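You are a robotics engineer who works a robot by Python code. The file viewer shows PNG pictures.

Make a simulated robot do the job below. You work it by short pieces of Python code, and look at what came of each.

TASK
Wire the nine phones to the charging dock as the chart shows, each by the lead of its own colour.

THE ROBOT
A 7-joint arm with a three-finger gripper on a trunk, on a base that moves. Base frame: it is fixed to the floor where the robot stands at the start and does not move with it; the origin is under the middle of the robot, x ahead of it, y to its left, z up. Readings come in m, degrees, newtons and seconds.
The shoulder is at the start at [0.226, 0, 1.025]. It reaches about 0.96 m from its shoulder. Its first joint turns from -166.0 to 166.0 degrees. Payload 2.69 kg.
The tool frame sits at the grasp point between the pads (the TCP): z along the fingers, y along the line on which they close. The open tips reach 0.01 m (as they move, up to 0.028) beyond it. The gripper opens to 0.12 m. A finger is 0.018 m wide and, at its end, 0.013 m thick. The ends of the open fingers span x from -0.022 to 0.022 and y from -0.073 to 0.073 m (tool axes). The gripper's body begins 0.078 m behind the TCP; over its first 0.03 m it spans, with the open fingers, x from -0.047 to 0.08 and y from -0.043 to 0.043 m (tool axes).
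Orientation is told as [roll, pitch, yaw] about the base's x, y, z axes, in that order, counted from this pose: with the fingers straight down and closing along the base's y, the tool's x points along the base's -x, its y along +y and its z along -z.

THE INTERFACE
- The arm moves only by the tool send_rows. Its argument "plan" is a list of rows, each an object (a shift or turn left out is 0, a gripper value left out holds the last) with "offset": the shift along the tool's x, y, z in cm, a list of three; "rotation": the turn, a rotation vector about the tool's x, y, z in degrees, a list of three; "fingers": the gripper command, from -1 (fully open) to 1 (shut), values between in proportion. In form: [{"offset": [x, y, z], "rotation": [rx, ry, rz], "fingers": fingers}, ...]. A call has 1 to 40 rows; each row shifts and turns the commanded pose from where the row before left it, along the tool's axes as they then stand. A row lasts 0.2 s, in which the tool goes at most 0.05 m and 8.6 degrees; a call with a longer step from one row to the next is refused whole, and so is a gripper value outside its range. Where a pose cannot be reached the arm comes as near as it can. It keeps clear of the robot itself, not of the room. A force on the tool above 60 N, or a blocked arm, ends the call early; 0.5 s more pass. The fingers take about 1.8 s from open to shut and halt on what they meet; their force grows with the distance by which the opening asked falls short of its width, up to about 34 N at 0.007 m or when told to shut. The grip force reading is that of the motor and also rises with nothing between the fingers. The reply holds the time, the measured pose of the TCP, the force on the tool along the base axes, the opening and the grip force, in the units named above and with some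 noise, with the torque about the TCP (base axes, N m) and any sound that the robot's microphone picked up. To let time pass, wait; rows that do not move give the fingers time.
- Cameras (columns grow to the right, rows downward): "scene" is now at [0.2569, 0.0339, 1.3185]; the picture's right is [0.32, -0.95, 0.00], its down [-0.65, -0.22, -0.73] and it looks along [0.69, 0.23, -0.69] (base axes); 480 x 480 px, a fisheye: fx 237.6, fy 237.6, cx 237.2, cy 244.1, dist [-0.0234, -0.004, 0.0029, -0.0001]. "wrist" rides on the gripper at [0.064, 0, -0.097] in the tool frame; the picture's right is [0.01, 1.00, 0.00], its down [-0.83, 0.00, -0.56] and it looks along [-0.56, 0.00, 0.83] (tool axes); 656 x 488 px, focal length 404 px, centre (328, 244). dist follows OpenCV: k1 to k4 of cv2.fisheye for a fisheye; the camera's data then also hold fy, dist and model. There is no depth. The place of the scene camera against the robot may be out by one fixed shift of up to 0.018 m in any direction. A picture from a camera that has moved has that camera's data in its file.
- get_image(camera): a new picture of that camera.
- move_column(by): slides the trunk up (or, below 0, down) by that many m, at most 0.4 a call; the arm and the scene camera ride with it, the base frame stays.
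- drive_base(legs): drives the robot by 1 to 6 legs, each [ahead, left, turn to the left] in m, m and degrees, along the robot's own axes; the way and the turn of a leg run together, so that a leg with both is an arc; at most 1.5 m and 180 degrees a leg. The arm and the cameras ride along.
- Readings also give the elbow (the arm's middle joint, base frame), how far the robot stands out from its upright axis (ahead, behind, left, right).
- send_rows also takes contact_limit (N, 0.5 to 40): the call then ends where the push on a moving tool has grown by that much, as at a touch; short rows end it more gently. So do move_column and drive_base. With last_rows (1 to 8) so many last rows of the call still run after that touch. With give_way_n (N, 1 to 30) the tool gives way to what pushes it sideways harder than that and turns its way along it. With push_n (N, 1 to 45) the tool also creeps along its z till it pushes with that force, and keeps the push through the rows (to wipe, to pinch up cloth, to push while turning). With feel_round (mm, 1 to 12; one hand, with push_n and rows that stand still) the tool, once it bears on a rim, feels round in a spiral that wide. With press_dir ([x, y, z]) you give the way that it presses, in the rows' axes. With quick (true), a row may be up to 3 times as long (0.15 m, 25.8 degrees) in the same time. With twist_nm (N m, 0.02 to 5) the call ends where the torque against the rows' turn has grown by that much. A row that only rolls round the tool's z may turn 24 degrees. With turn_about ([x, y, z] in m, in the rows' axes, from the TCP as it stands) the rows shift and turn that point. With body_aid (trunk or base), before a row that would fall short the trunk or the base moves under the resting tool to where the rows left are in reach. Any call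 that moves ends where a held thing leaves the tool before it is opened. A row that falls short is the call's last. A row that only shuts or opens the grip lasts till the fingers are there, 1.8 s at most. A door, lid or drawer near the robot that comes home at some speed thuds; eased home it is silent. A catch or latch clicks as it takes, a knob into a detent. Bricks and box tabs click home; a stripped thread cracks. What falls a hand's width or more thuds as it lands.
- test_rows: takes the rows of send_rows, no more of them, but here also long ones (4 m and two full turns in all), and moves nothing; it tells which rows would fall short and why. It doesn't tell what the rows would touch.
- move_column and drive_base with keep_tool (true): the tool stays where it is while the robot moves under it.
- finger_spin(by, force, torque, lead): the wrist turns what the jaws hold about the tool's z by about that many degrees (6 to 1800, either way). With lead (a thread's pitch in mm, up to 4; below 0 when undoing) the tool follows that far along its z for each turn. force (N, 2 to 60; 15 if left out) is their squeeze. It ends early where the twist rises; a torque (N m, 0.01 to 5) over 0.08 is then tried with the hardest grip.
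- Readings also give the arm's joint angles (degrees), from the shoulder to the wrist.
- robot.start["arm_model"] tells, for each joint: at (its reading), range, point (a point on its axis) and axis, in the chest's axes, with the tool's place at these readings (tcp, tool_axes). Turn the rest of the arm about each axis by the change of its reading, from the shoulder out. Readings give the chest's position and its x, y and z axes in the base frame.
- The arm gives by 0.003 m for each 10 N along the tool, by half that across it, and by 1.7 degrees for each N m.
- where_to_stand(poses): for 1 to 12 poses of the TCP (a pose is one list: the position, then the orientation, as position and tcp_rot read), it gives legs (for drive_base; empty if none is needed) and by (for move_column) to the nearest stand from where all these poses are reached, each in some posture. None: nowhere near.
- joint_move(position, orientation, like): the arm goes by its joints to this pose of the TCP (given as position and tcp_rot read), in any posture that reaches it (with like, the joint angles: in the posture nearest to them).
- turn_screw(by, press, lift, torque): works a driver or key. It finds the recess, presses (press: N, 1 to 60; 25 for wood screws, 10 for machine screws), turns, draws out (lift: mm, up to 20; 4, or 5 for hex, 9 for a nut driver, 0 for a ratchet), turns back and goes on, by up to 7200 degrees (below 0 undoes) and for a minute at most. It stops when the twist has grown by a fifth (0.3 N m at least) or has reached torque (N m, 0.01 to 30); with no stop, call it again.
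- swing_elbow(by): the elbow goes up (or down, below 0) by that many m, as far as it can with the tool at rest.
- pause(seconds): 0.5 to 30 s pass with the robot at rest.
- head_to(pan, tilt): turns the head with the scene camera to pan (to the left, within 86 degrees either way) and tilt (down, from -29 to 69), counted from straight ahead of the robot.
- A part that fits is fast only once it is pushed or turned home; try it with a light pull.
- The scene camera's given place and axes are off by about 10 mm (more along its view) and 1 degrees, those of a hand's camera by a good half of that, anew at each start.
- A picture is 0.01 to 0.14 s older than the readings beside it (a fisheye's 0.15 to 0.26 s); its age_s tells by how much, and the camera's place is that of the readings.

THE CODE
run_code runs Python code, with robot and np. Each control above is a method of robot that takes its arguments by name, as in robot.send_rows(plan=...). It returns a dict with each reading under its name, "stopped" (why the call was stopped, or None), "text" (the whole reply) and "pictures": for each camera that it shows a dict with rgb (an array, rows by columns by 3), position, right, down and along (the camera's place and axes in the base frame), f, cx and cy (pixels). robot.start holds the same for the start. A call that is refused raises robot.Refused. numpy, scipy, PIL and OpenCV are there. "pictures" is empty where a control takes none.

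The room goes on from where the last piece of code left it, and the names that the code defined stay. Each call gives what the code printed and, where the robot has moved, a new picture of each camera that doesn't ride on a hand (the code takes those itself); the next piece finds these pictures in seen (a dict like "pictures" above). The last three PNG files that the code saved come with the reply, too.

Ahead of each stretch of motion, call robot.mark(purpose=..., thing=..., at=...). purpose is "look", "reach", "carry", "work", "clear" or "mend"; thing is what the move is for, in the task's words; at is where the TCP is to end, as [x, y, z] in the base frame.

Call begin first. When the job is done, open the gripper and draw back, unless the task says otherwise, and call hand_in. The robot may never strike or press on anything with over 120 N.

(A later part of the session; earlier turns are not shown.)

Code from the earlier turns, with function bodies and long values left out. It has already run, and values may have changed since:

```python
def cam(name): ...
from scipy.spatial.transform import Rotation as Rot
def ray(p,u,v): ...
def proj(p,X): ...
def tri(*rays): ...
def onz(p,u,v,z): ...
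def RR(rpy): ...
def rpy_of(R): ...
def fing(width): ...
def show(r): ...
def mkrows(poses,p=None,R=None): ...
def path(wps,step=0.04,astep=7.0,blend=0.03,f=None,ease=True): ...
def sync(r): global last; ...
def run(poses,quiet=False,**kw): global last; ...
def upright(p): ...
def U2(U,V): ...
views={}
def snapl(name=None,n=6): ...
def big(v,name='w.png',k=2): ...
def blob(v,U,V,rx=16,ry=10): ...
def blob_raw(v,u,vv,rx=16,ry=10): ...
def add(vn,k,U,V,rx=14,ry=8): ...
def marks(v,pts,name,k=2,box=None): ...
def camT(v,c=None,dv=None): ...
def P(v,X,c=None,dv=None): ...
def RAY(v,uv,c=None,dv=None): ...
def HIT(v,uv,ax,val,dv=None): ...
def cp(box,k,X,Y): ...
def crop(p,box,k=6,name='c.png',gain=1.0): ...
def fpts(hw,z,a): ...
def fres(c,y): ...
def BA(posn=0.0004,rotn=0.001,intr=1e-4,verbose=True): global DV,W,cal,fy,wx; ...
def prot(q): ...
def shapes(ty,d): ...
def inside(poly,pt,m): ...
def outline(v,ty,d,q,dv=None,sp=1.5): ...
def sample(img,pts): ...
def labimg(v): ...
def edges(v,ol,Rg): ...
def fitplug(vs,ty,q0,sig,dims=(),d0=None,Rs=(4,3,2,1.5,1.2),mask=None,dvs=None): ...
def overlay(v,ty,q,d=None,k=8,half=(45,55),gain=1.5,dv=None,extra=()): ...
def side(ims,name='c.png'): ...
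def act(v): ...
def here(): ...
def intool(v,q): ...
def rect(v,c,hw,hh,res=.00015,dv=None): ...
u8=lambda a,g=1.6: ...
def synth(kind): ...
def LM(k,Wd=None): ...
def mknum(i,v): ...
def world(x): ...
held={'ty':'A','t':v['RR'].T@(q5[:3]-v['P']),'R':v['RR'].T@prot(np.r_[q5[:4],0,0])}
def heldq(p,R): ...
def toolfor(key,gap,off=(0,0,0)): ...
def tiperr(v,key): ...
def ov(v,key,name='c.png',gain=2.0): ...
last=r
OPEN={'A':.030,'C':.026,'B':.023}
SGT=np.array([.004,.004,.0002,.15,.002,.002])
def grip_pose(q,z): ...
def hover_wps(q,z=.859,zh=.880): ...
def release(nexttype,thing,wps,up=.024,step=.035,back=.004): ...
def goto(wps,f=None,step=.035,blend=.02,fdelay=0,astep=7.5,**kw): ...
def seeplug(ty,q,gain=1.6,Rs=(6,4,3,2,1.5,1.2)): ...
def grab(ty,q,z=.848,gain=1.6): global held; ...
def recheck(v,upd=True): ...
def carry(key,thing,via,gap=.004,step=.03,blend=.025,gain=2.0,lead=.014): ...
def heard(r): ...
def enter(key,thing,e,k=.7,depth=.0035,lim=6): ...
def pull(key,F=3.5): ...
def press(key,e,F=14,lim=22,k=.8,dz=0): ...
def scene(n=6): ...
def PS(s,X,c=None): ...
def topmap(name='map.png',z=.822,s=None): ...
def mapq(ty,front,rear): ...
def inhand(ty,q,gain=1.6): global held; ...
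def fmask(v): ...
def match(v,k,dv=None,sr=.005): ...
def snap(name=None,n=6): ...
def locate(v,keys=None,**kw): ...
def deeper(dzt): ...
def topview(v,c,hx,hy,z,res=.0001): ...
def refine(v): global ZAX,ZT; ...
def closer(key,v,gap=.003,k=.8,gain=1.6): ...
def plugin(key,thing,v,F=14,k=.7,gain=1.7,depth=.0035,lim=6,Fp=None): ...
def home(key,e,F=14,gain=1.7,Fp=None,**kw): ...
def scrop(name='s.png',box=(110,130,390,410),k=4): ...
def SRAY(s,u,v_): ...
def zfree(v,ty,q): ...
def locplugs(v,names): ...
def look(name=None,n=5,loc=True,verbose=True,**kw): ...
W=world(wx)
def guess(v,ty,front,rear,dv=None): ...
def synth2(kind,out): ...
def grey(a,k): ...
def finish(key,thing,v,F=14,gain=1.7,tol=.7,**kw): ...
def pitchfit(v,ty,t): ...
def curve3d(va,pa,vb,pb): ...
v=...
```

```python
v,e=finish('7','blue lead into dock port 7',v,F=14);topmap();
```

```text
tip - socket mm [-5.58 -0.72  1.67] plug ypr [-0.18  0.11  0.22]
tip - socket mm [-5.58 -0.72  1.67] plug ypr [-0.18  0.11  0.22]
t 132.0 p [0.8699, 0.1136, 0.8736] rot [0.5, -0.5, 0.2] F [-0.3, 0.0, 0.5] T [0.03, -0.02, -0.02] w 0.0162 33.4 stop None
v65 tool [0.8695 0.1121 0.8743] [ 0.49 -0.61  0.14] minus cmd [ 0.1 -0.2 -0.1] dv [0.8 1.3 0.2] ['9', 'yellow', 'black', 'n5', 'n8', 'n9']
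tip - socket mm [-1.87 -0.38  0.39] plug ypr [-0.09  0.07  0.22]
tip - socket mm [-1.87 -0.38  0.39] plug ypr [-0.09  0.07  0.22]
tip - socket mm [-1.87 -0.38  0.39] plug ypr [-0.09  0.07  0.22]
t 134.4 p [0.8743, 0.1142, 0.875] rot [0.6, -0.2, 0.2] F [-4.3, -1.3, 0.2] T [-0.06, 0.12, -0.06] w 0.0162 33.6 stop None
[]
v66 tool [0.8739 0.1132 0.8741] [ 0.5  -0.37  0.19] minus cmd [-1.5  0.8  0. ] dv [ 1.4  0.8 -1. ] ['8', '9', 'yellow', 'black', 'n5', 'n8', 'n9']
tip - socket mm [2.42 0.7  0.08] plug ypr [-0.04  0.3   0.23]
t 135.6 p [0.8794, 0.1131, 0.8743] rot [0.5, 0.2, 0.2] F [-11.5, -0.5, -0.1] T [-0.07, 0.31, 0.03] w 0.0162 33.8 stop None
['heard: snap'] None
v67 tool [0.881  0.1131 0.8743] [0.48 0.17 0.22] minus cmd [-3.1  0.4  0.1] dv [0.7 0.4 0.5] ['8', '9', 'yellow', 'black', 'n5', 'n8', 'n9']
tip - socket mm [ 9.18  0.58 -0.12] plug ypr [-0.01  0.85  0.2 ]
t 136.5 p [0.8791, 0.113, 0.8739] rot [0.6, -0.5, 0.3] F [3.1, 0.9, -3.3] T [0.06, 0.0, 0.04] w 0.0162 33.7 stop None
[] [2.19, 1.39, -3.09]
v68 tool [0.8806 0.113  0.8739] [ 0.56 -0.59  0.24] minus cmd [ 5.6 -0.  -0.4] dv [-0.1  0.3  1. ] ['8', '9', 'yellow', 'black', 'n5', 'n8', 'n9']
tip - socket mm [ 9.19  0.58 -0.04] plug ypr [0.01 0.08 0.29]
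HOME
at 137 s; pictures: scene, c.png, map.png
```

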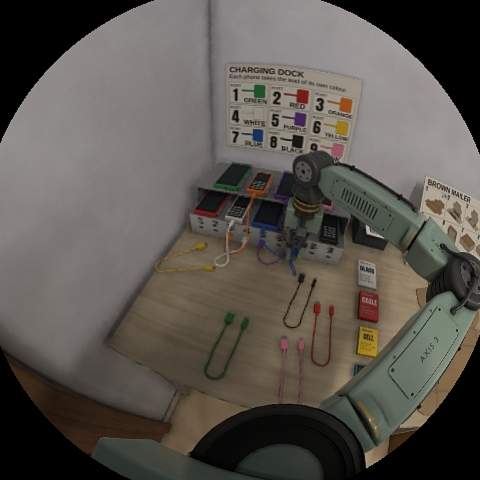

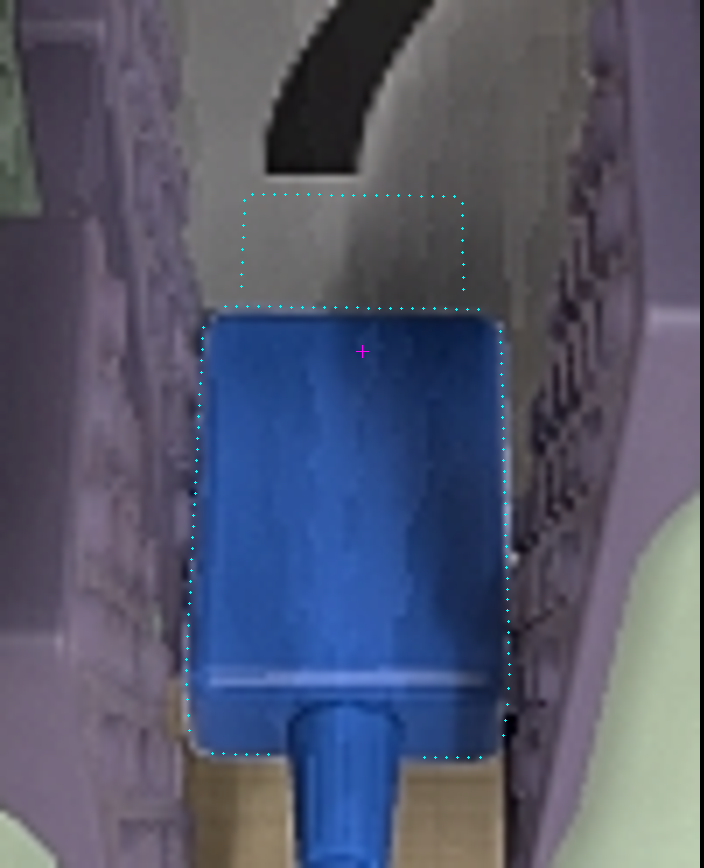

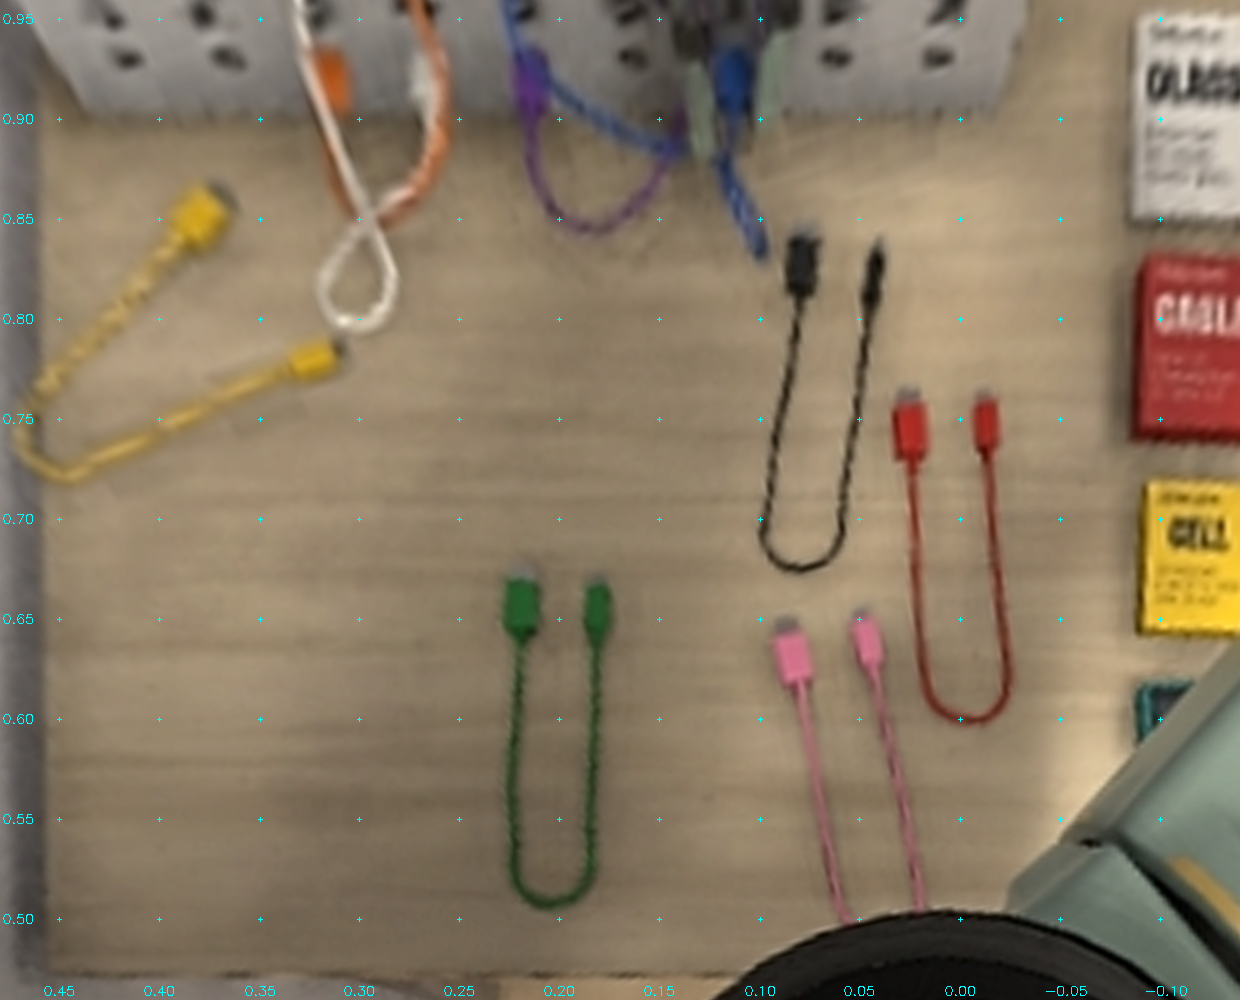

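```python
x=views['v55'];q=guess(x,'C',(292,690),(229,706));q,d,e=fitplug([x],'C',q,SGT,dvs=[x['dv']],Rs=(3,2,1.5,1.2));print(q,np.degrees(q[3]),e,mapq('C',(333,355),(288,366)))
g,R=grip_pose(q,.862)
wps=release('C','blue lead',[([.85,.095,.93],[0,0,0]),([.77,.12,.965],[0,0,-10]),([g[0]-.008,g[1]+.005,.955],R),(g+[0,0,.02],R),(g,R)])
robot.mark(purpose='reach',thing='yellow lead, phone plug',at=list(grip_pose(q,.848)[0]))
goto(wps,f=fing(OPEN['C']),fdelay=4,blend=.03,step=.04,astep=8.2)
v,q=seeplug('C',q);print(zfree(v,'C',q),last['joint angles'])
```

```text
[ 0.7836  0.3139  0.8215 -1.2467 -0.0001 -0.    ] -71.42840934250258 0.3216785458649711 [ 0.7825  0.3135  0.8216 -1.3311  0.      0.    ]
t 141.1 p [0.7735, 0.3373, 0.8647] rot [-0.2, 0.0, -71.6] F [0.2, 0.3, -0.5] T [0.0, 0.01, -0.01] w 0.026 0.1 stop None
v69 tool [0.7735 0.3359 0.8623] [ -0.2    0.01 -71.57] minus cmd [-2.6 -0.5  0.3] dv [ 0.   0.  -0.5] ['n3']
plug [ 0.7835  0.3125  0.8218 -1.2395  0.0002  0.0001] yaw -71.0 res 0.19 moved [-0.1 -1.3  0.3]
[np.float64(1.6), np.float64(1.01), np.float64(2.49)] [22.0, 104.4, -89.4, 109.4, 104.0, -85.9, 158.5]
at 141 s; pictures: scene, w1.png, c.png
```

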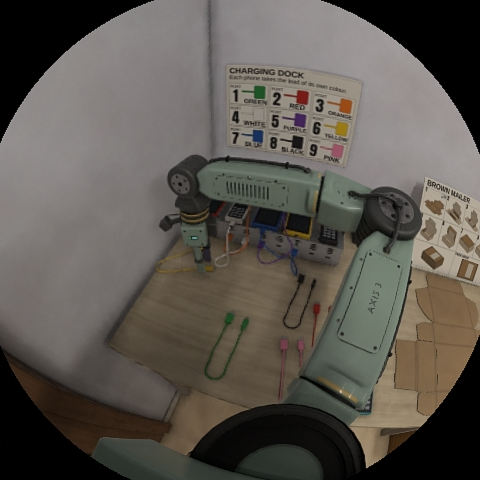

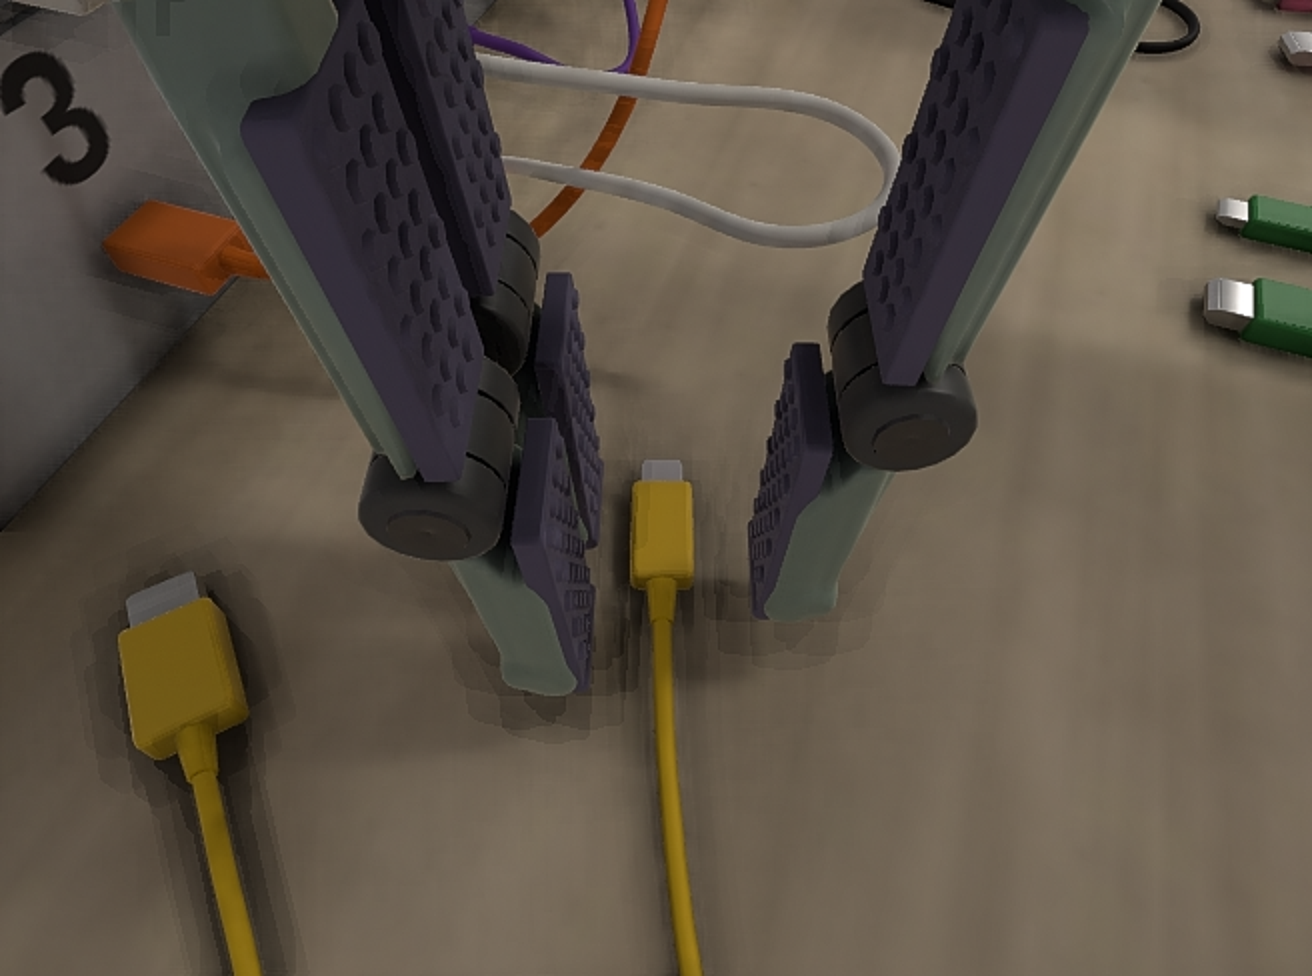

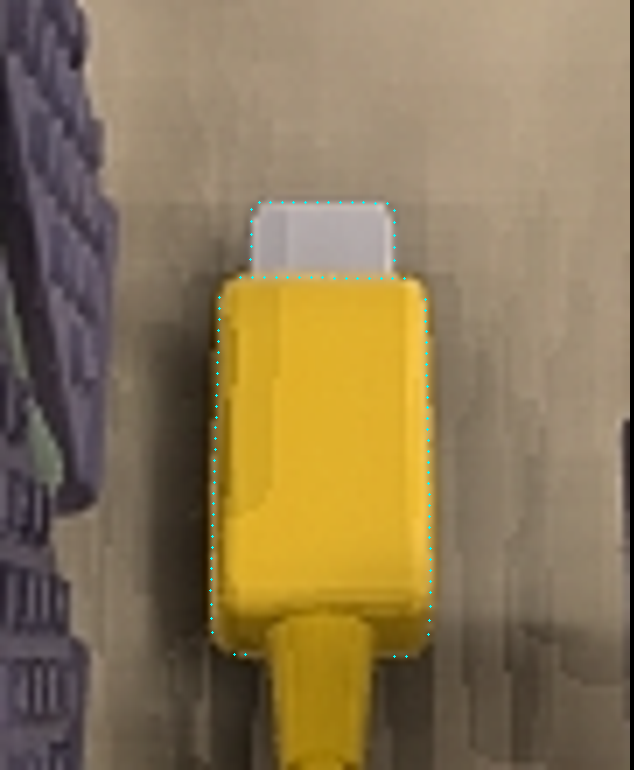

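```python
v=grab('C',q,z=.8484);print(zfree(v,'C',heldq(v['P'],v['RR'])))
```

```text
t 142.4 p [0.7767, 0.335, 0.8497] rot [-0.2, 0.0, -71.1] F [-0.1, 0.8, 0.5] T [-0.03, 0.01, 0.02] w 0.026 0.1 stop None
t 143.4 p [0.7766, 0.3349, 0.8497] rot [0.4, 0.0, -71.1] F [0.6, -0.3, -0.8] T [-0.03, -0.01, -0.03] w 0.0118 33.3 stop None
v70 tool [0.7767 0.3333 0.8488] [  0.43   0.   -71.06] minus cmd [ 0.9 -1.7  0.4] dv [ 0.   0.  -0.5] ['n3']
gripped [ 0.7842  0.3116  0.8221 -1.2515  0.0004  0.0001] shift mm [ 0.66 -0.96  0.22] in tool [-0.023  -0.0002  0.0267] yaw -0.65 res 0.23 w 0.0118
[np.float64(1.49), np.float64(1.21), np.float64(2.18)]
at 143 s; pictures: scene, w1.png, c.png
```

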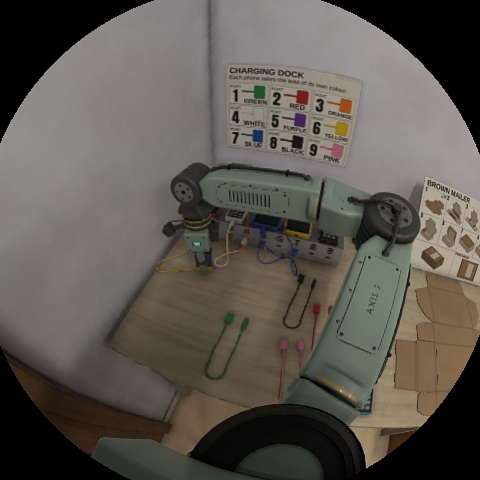

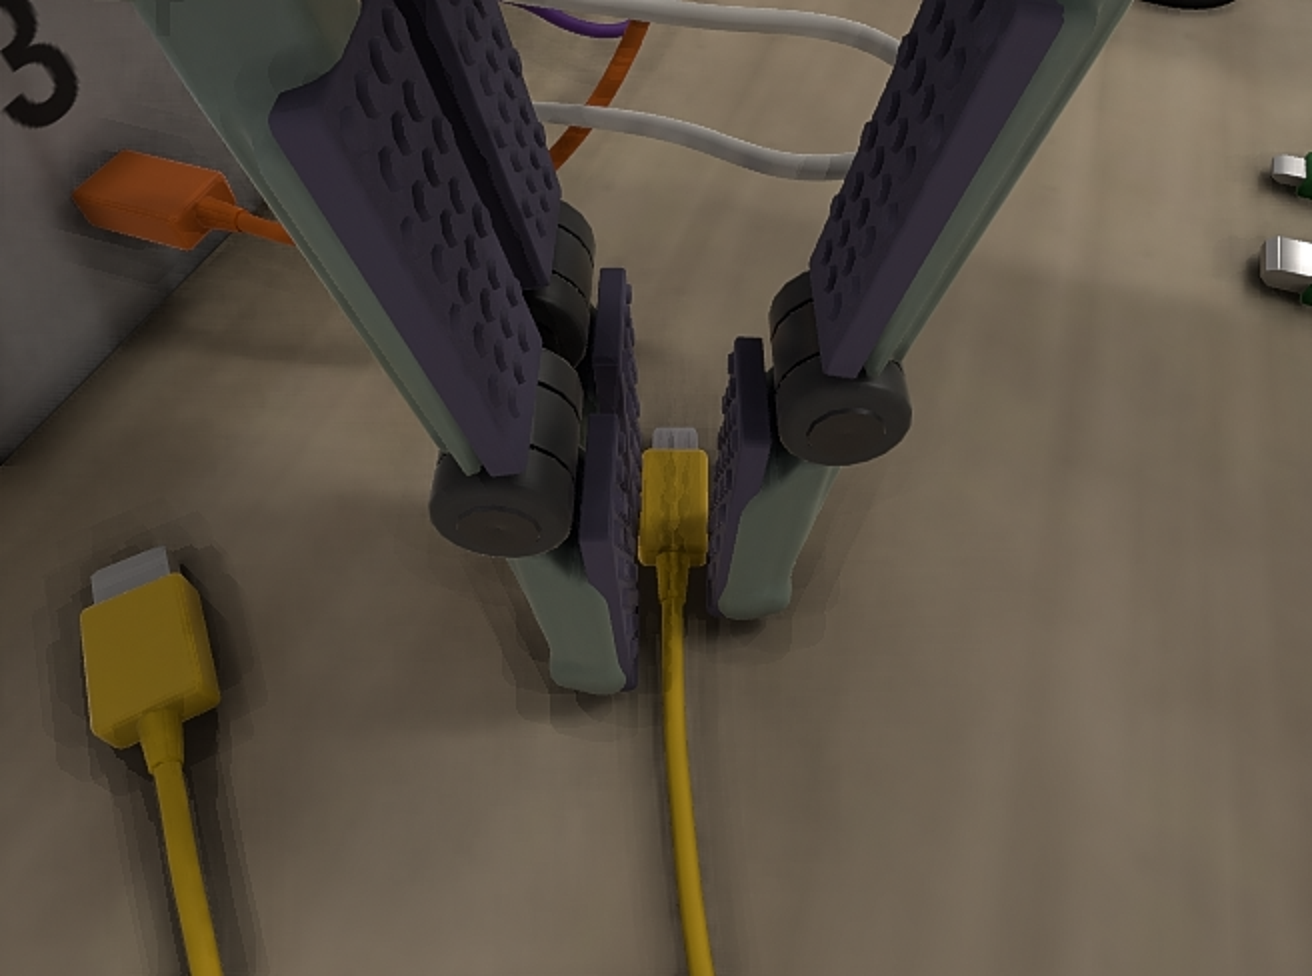

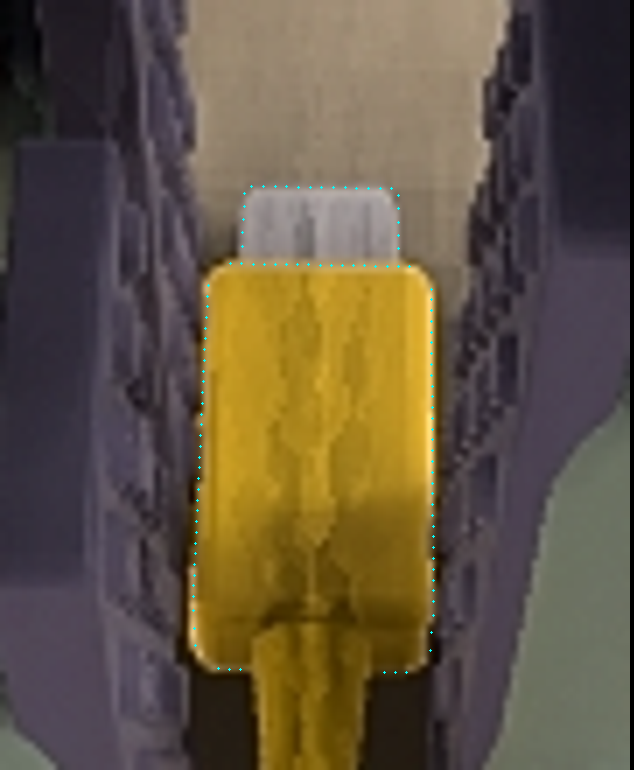

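```python
deeper(-.0003)
robot.mark(purpose='carry',thing='yellow lead to the yellow phone',at=[.875,.119,.922])
goto([([.765,.345,.92],[0,0,-65]),([.655,.335,1.05],[0,0,-40]),([.665,.18,1.05],[0,0,-15]),([.77,.095,.99],[0,0,0])],blend=.06,step=.035)
s=scrop();v=look();big(v);recheck(v)
```

```text
t 147.3 p [0.7723, 0.0998, 0.9912] rot [-0.3, 0.4, 0.2] F [-0.5, 0.7, -0.5] T [-0.02, 0.03, 0.04] w 0.0118 33.9 stop None
v71 tool [0.7711 0.0983 0.9914] [-0.34  0.31  0.22] minus cmd [1.1 3.3 1.4] dv [-0.3  1.1 -0.6] ['pink', 'n4']
in-hand shift mm [-0.   -0.13 -0.01] yaw -0.44 res 0.13
at 147 s; pictures: scene, s.png, w.png
```

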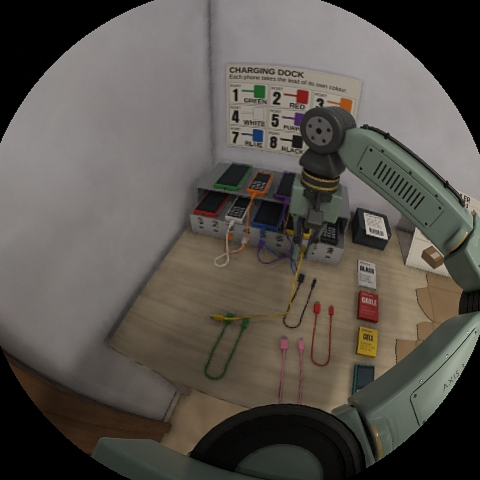

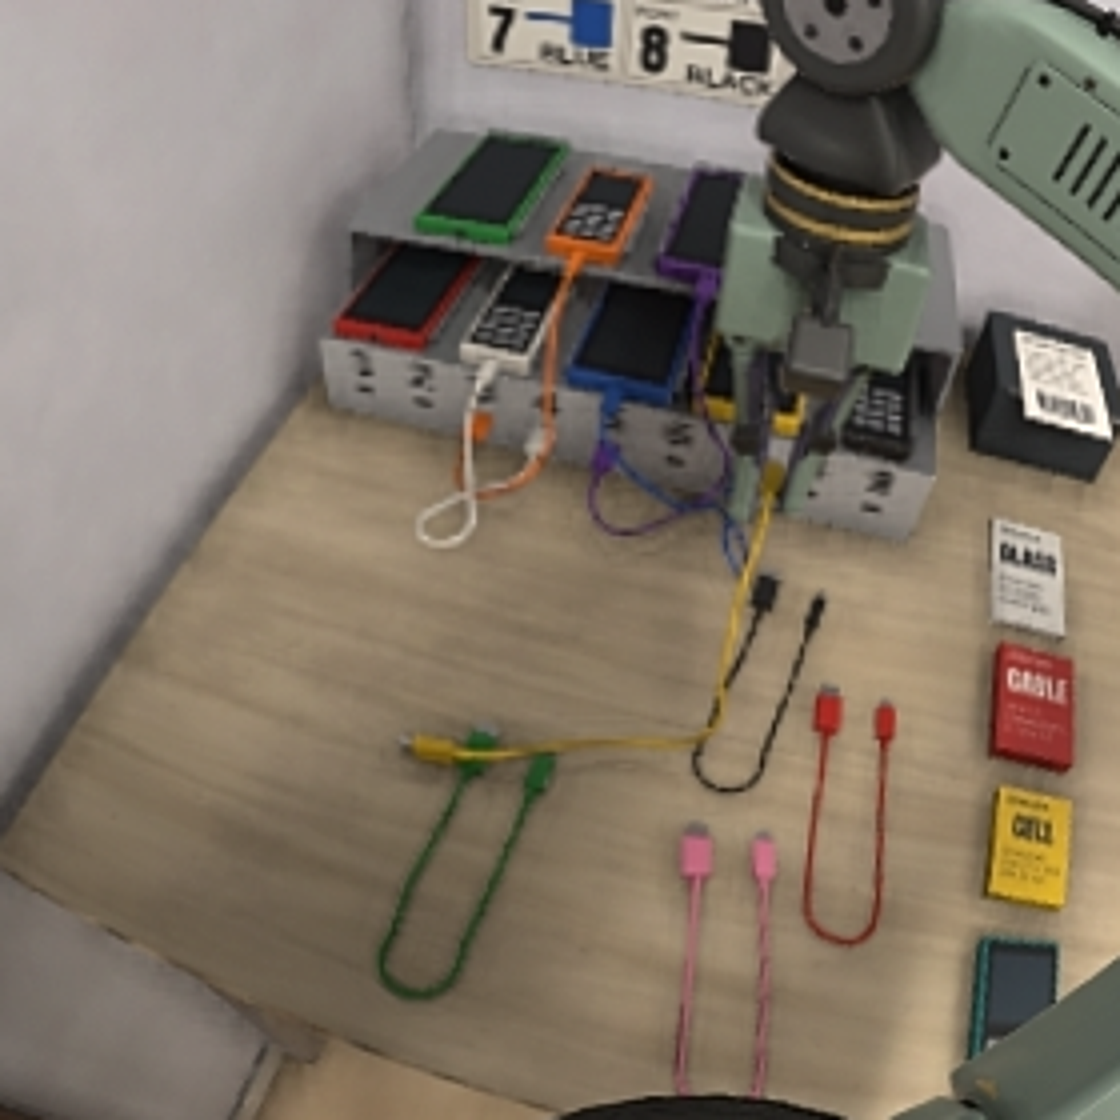

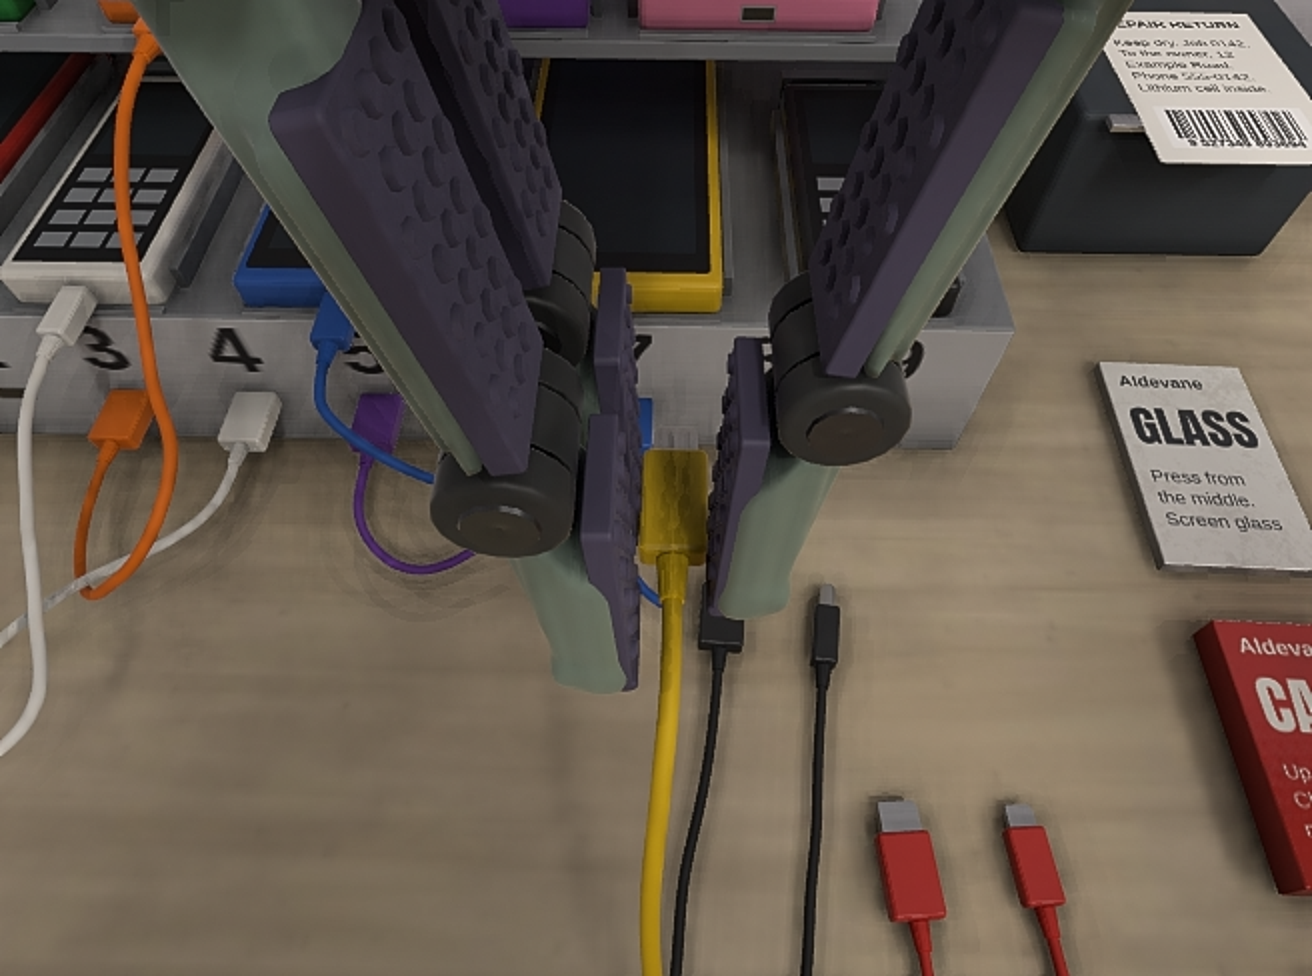

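```python
robot.mark(purpose='mend',thing='yellow lead, lifted off the green plugs',at=[.79,.2,1.07])
goto([([.725,.20,1.08],[0,0,0]),([.73,.225,1.115],[0,0,0]),([.80,.22,1.112],[0,0,0])],blend=.03,step=.028)
s=scrop();v=look();big(v)
```

```text
t 150.0 p [0.7991, 0.2189, 1.1123] rot [0.1, -0.2, 0.3] F [-0.2, -0.1, -0.1] T [0.0, 0.01, -0.04] w 0.0118 34.1 stop None
v72 tool [0.7994 0.2192 1.112 ] [ 0.06 -0.14  0.12] minus cmd [-0.6 -0.8  0. ] dv [-1.3 -0.7 -0.4] ['1', '2', '6', '8', '9', 'pink', 'n2', 'n6', 'n8', 'n9']
at 151 s; pictures: scene, s.png, w.png
```

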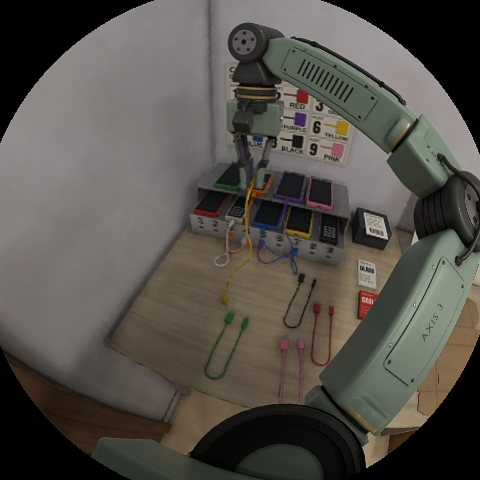

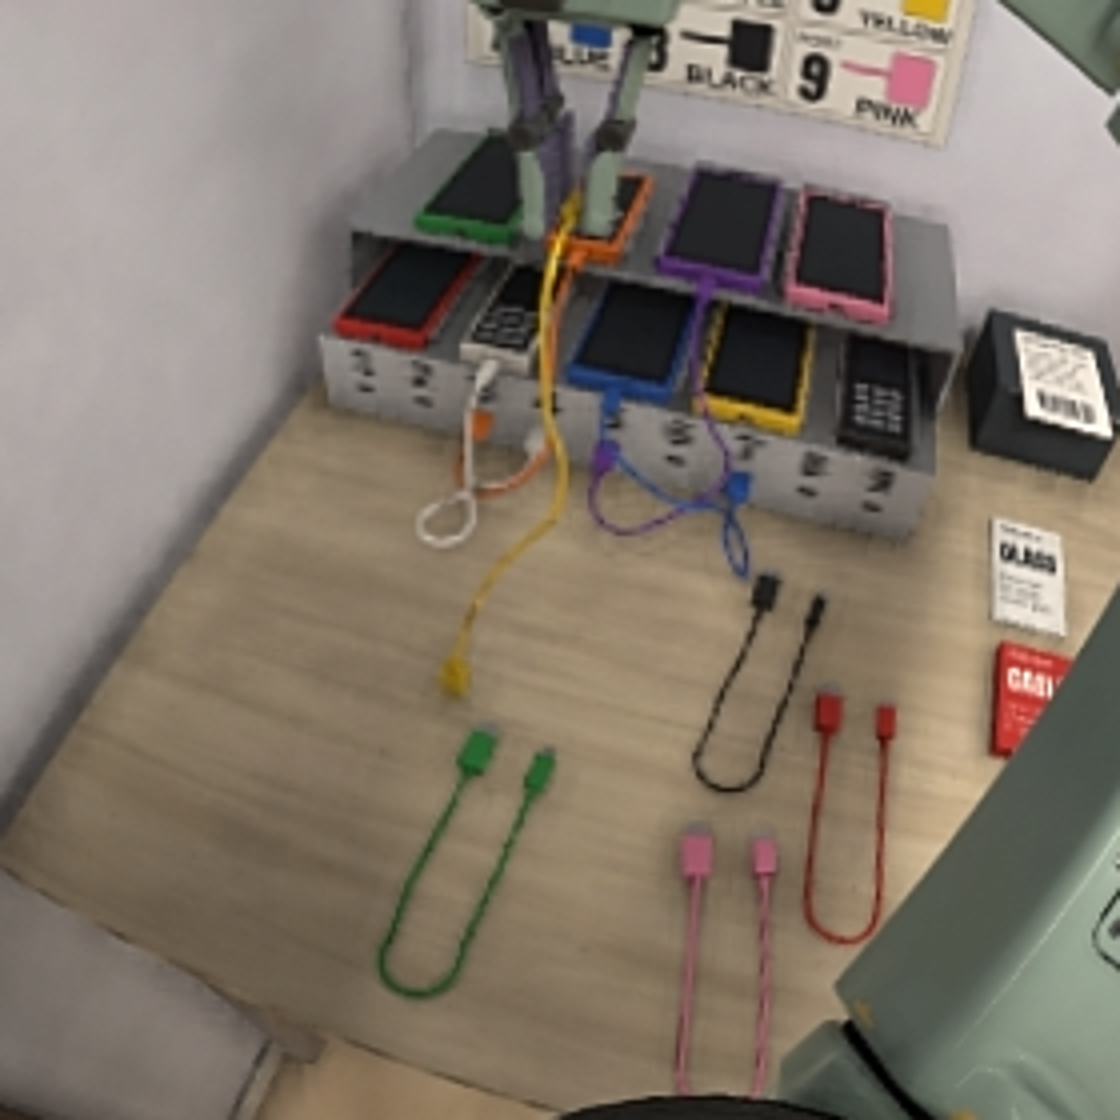

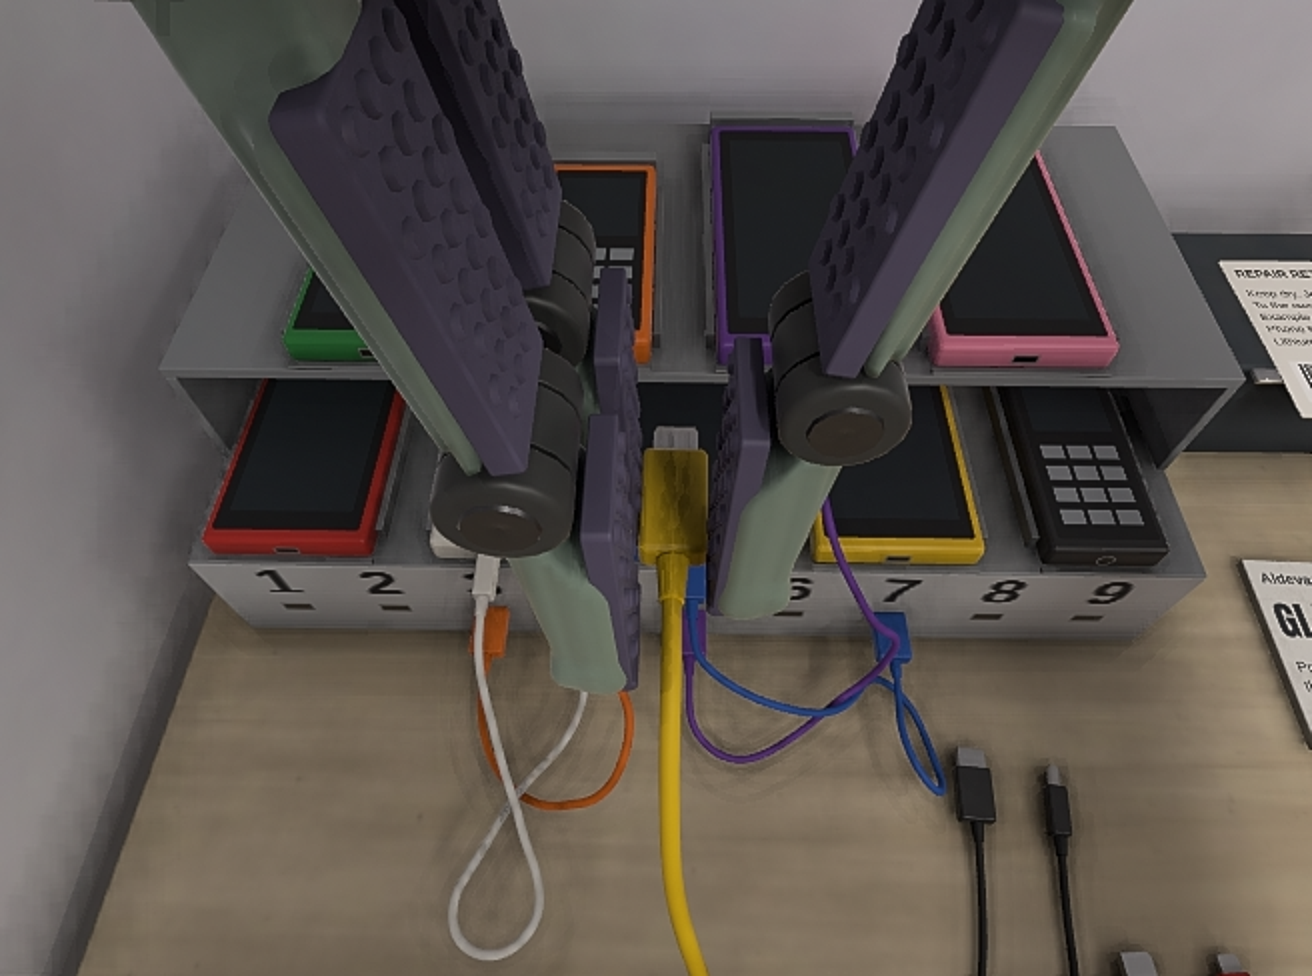

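```python
v=carry('yellow','yellow lead to the yellow phone',[([.835,.205,1.108],[0,0,0]),([.825,.14,1.02],[0,0,0]),([.825,.09,.935],[0,0,0]),([.862,.09,.924],[0,0,0])],step=.024,blend=.025,lead=.007,gain=1.6,gap=.005);topmap();
```

```text
t 154.0 p [0.8758, 0.118, 0.9222] rot [0.7, 0.2, 0.5] F [-0.3, -0.6, 0.1] T [0.04, -0.01, 0.04] w 0.0118 33.9 stop None
v73 tool [0.8762 0.1179 0.9224] [0.72 0.14 0.56] minus cmd [ 1.5 -0.9  0.2] dv [0.3 0.2 0.2] ['8', '9', 'black', 'n4', 'n8', 'n9']
tip - socket mm [-3.52 -0.89  0.15] plug ypr [-0.09  0.14  0.29]
in-hand shift mm [ 0.16 -0.14  0.01] yaw -0.52 res 0.12
at 155 s; pictures: scene, w1.png, c.png, map.png
```

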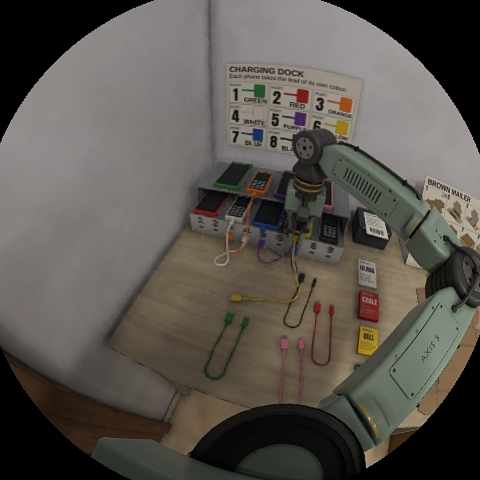

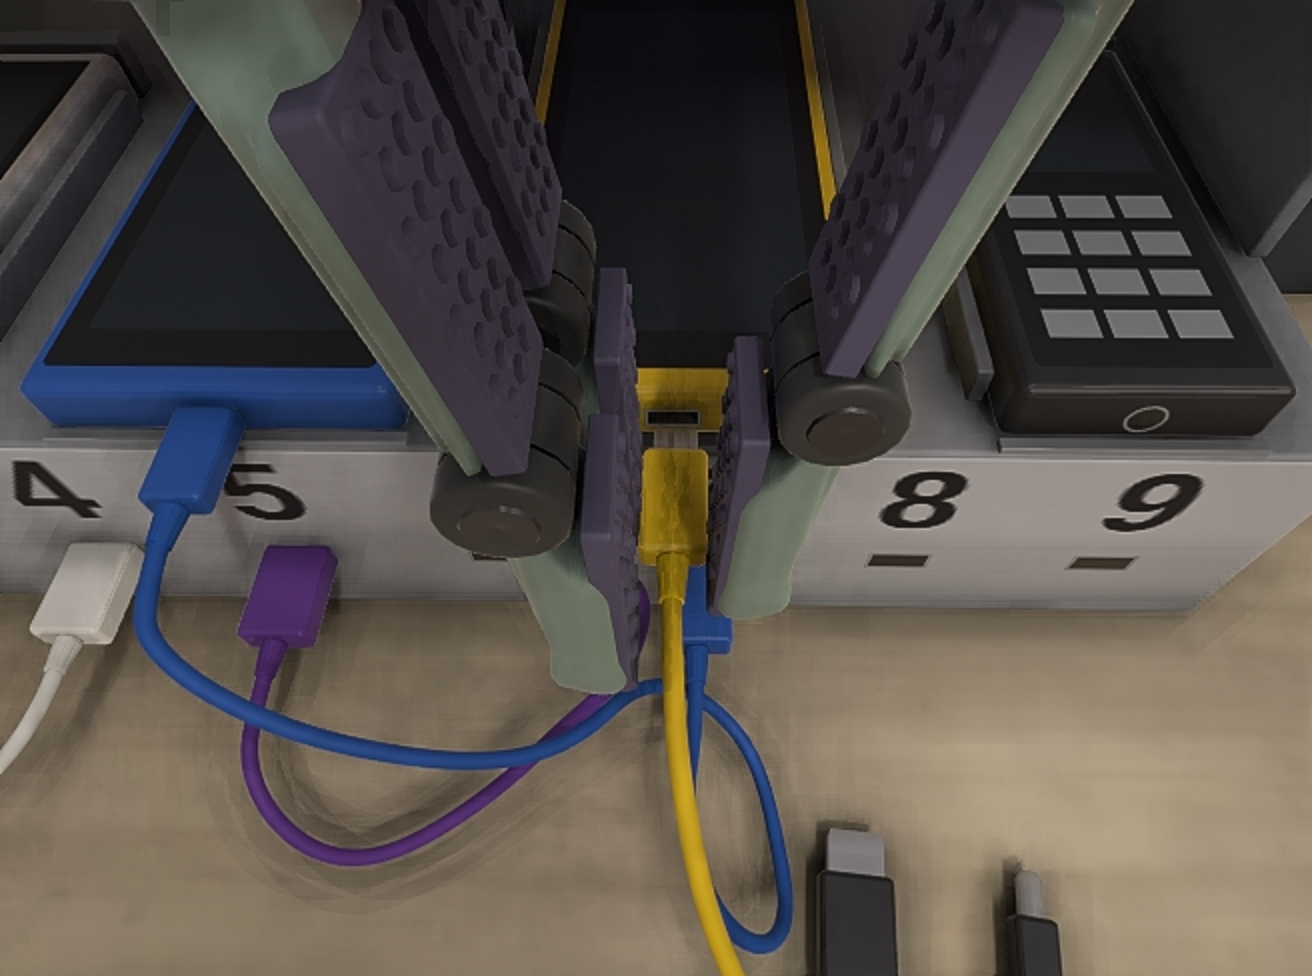

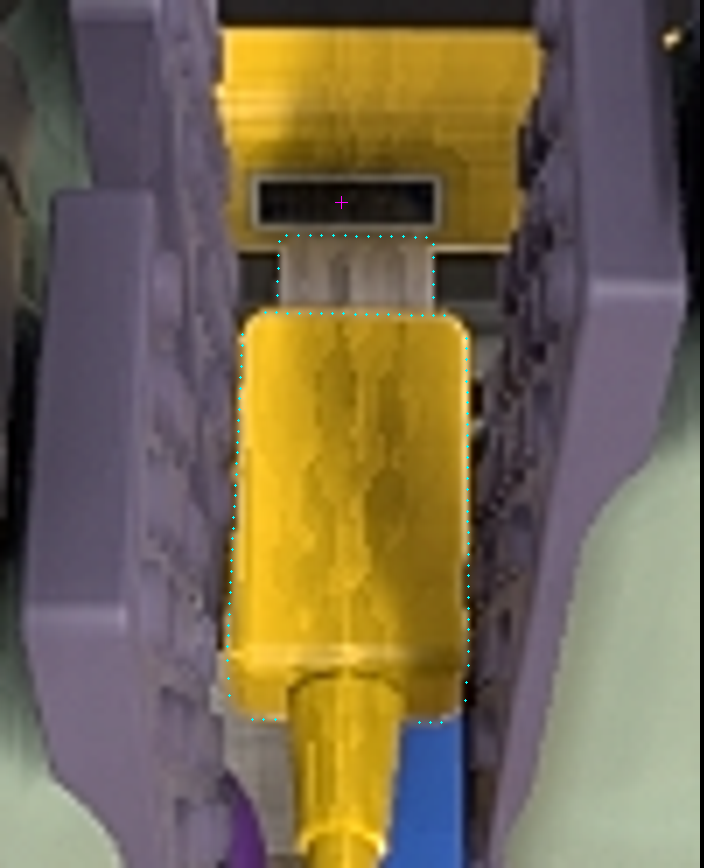

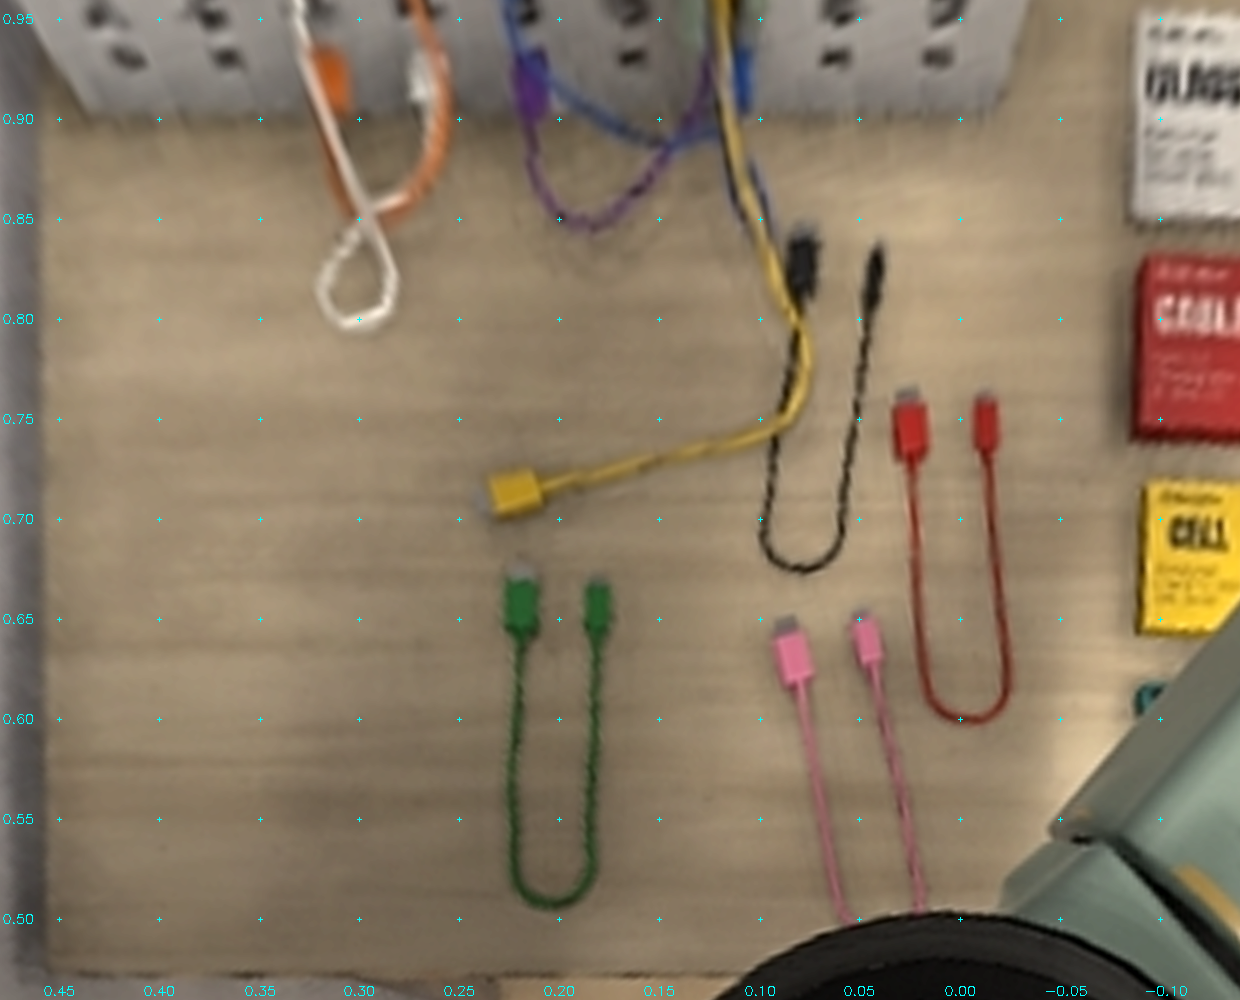

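```python
W['yellow']=W['yellow']+[0,-.0003,0]
v,e=finish('yellow','yellow lead into the yellow phone',v,F=13,gain=1.5);topmap();
```

```text
tip - socket mm [-3.52 -0.59  0.15] plug ypr [-0.09  0.14  0.29]
tip - socket mm [-3.52 -0.59  0.15] plug ypr [-0.09  0.14  0.29]
t 156.7 p [0.8816, 0.1199, 0.9236] rot [0.7, 0.2, 0.5] F [-0.3, -0.2, -0.4] T [0.0, 0.04, 0.01] w 0.0118 33.7 stop stopped in row 4: the force on the tool changed by as much as was asked; the commanded pose now lies on the row's line, as far along as the tool got
[]
v74 tool [0.8812 0.119  0.9221] [0.73 0.2  0.54] minus cmd [-0.4 -0.9 -1.5] dv [ 1.1 -1.5  0.6] ['6', '8', '9', 'black', 'n4', 'n8', 'n9']
tip - socket mm [ 1.43  0.59 -0.22] plug ypr [-0.11  0.2   0.3 ]
t 157.9 p [0.8874, 0.1193, 0.9233] rot [0.6, 0.8, 0.7] F [-11.1, -0.2, 2.0] T [0.02, 0.26, 0.02] w 0.0118 33.6 stop None
['heard: snap'] None
v75 tool [0.887  0.1184 0.9223] [0.68 0.78 0.79] minus cmd [-4.2 -0.2  0.2] dv [ 0.6  0.5 -0.1] ['6', '8', '9', 'black', 'n4', 'n8', 'n9']
tip - socket mm [ 6.96  0.04 -0.28] plug ypr [0.14 0.78 0.24]
t 158.8 p [0.8869, 0.1193, 0.9229] rot [0.8, -0.1, 0.5] F [2.3, 0.4, 2.5] T [-0.01, -0.12, 0.03] w 0.0118 33.6 stop None
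[] [1.83, 0.7, 2.2]
v76 tool [0.8864 0.1184 0.9219] [ 0.75 -0.18  0.59] minus cmd [ 5.   0.  -0.4] dv [0.5 0.1 1.1] ['6', '8', '9', 'black', 'n4', 'n8', 'n9']
tip - socket mm [ 6.83 -0.01 -0.24] plug ypr [-0.06 -0.18  0.33]
HOME
at 159 s; pictures: scene, c.png, map.png
```

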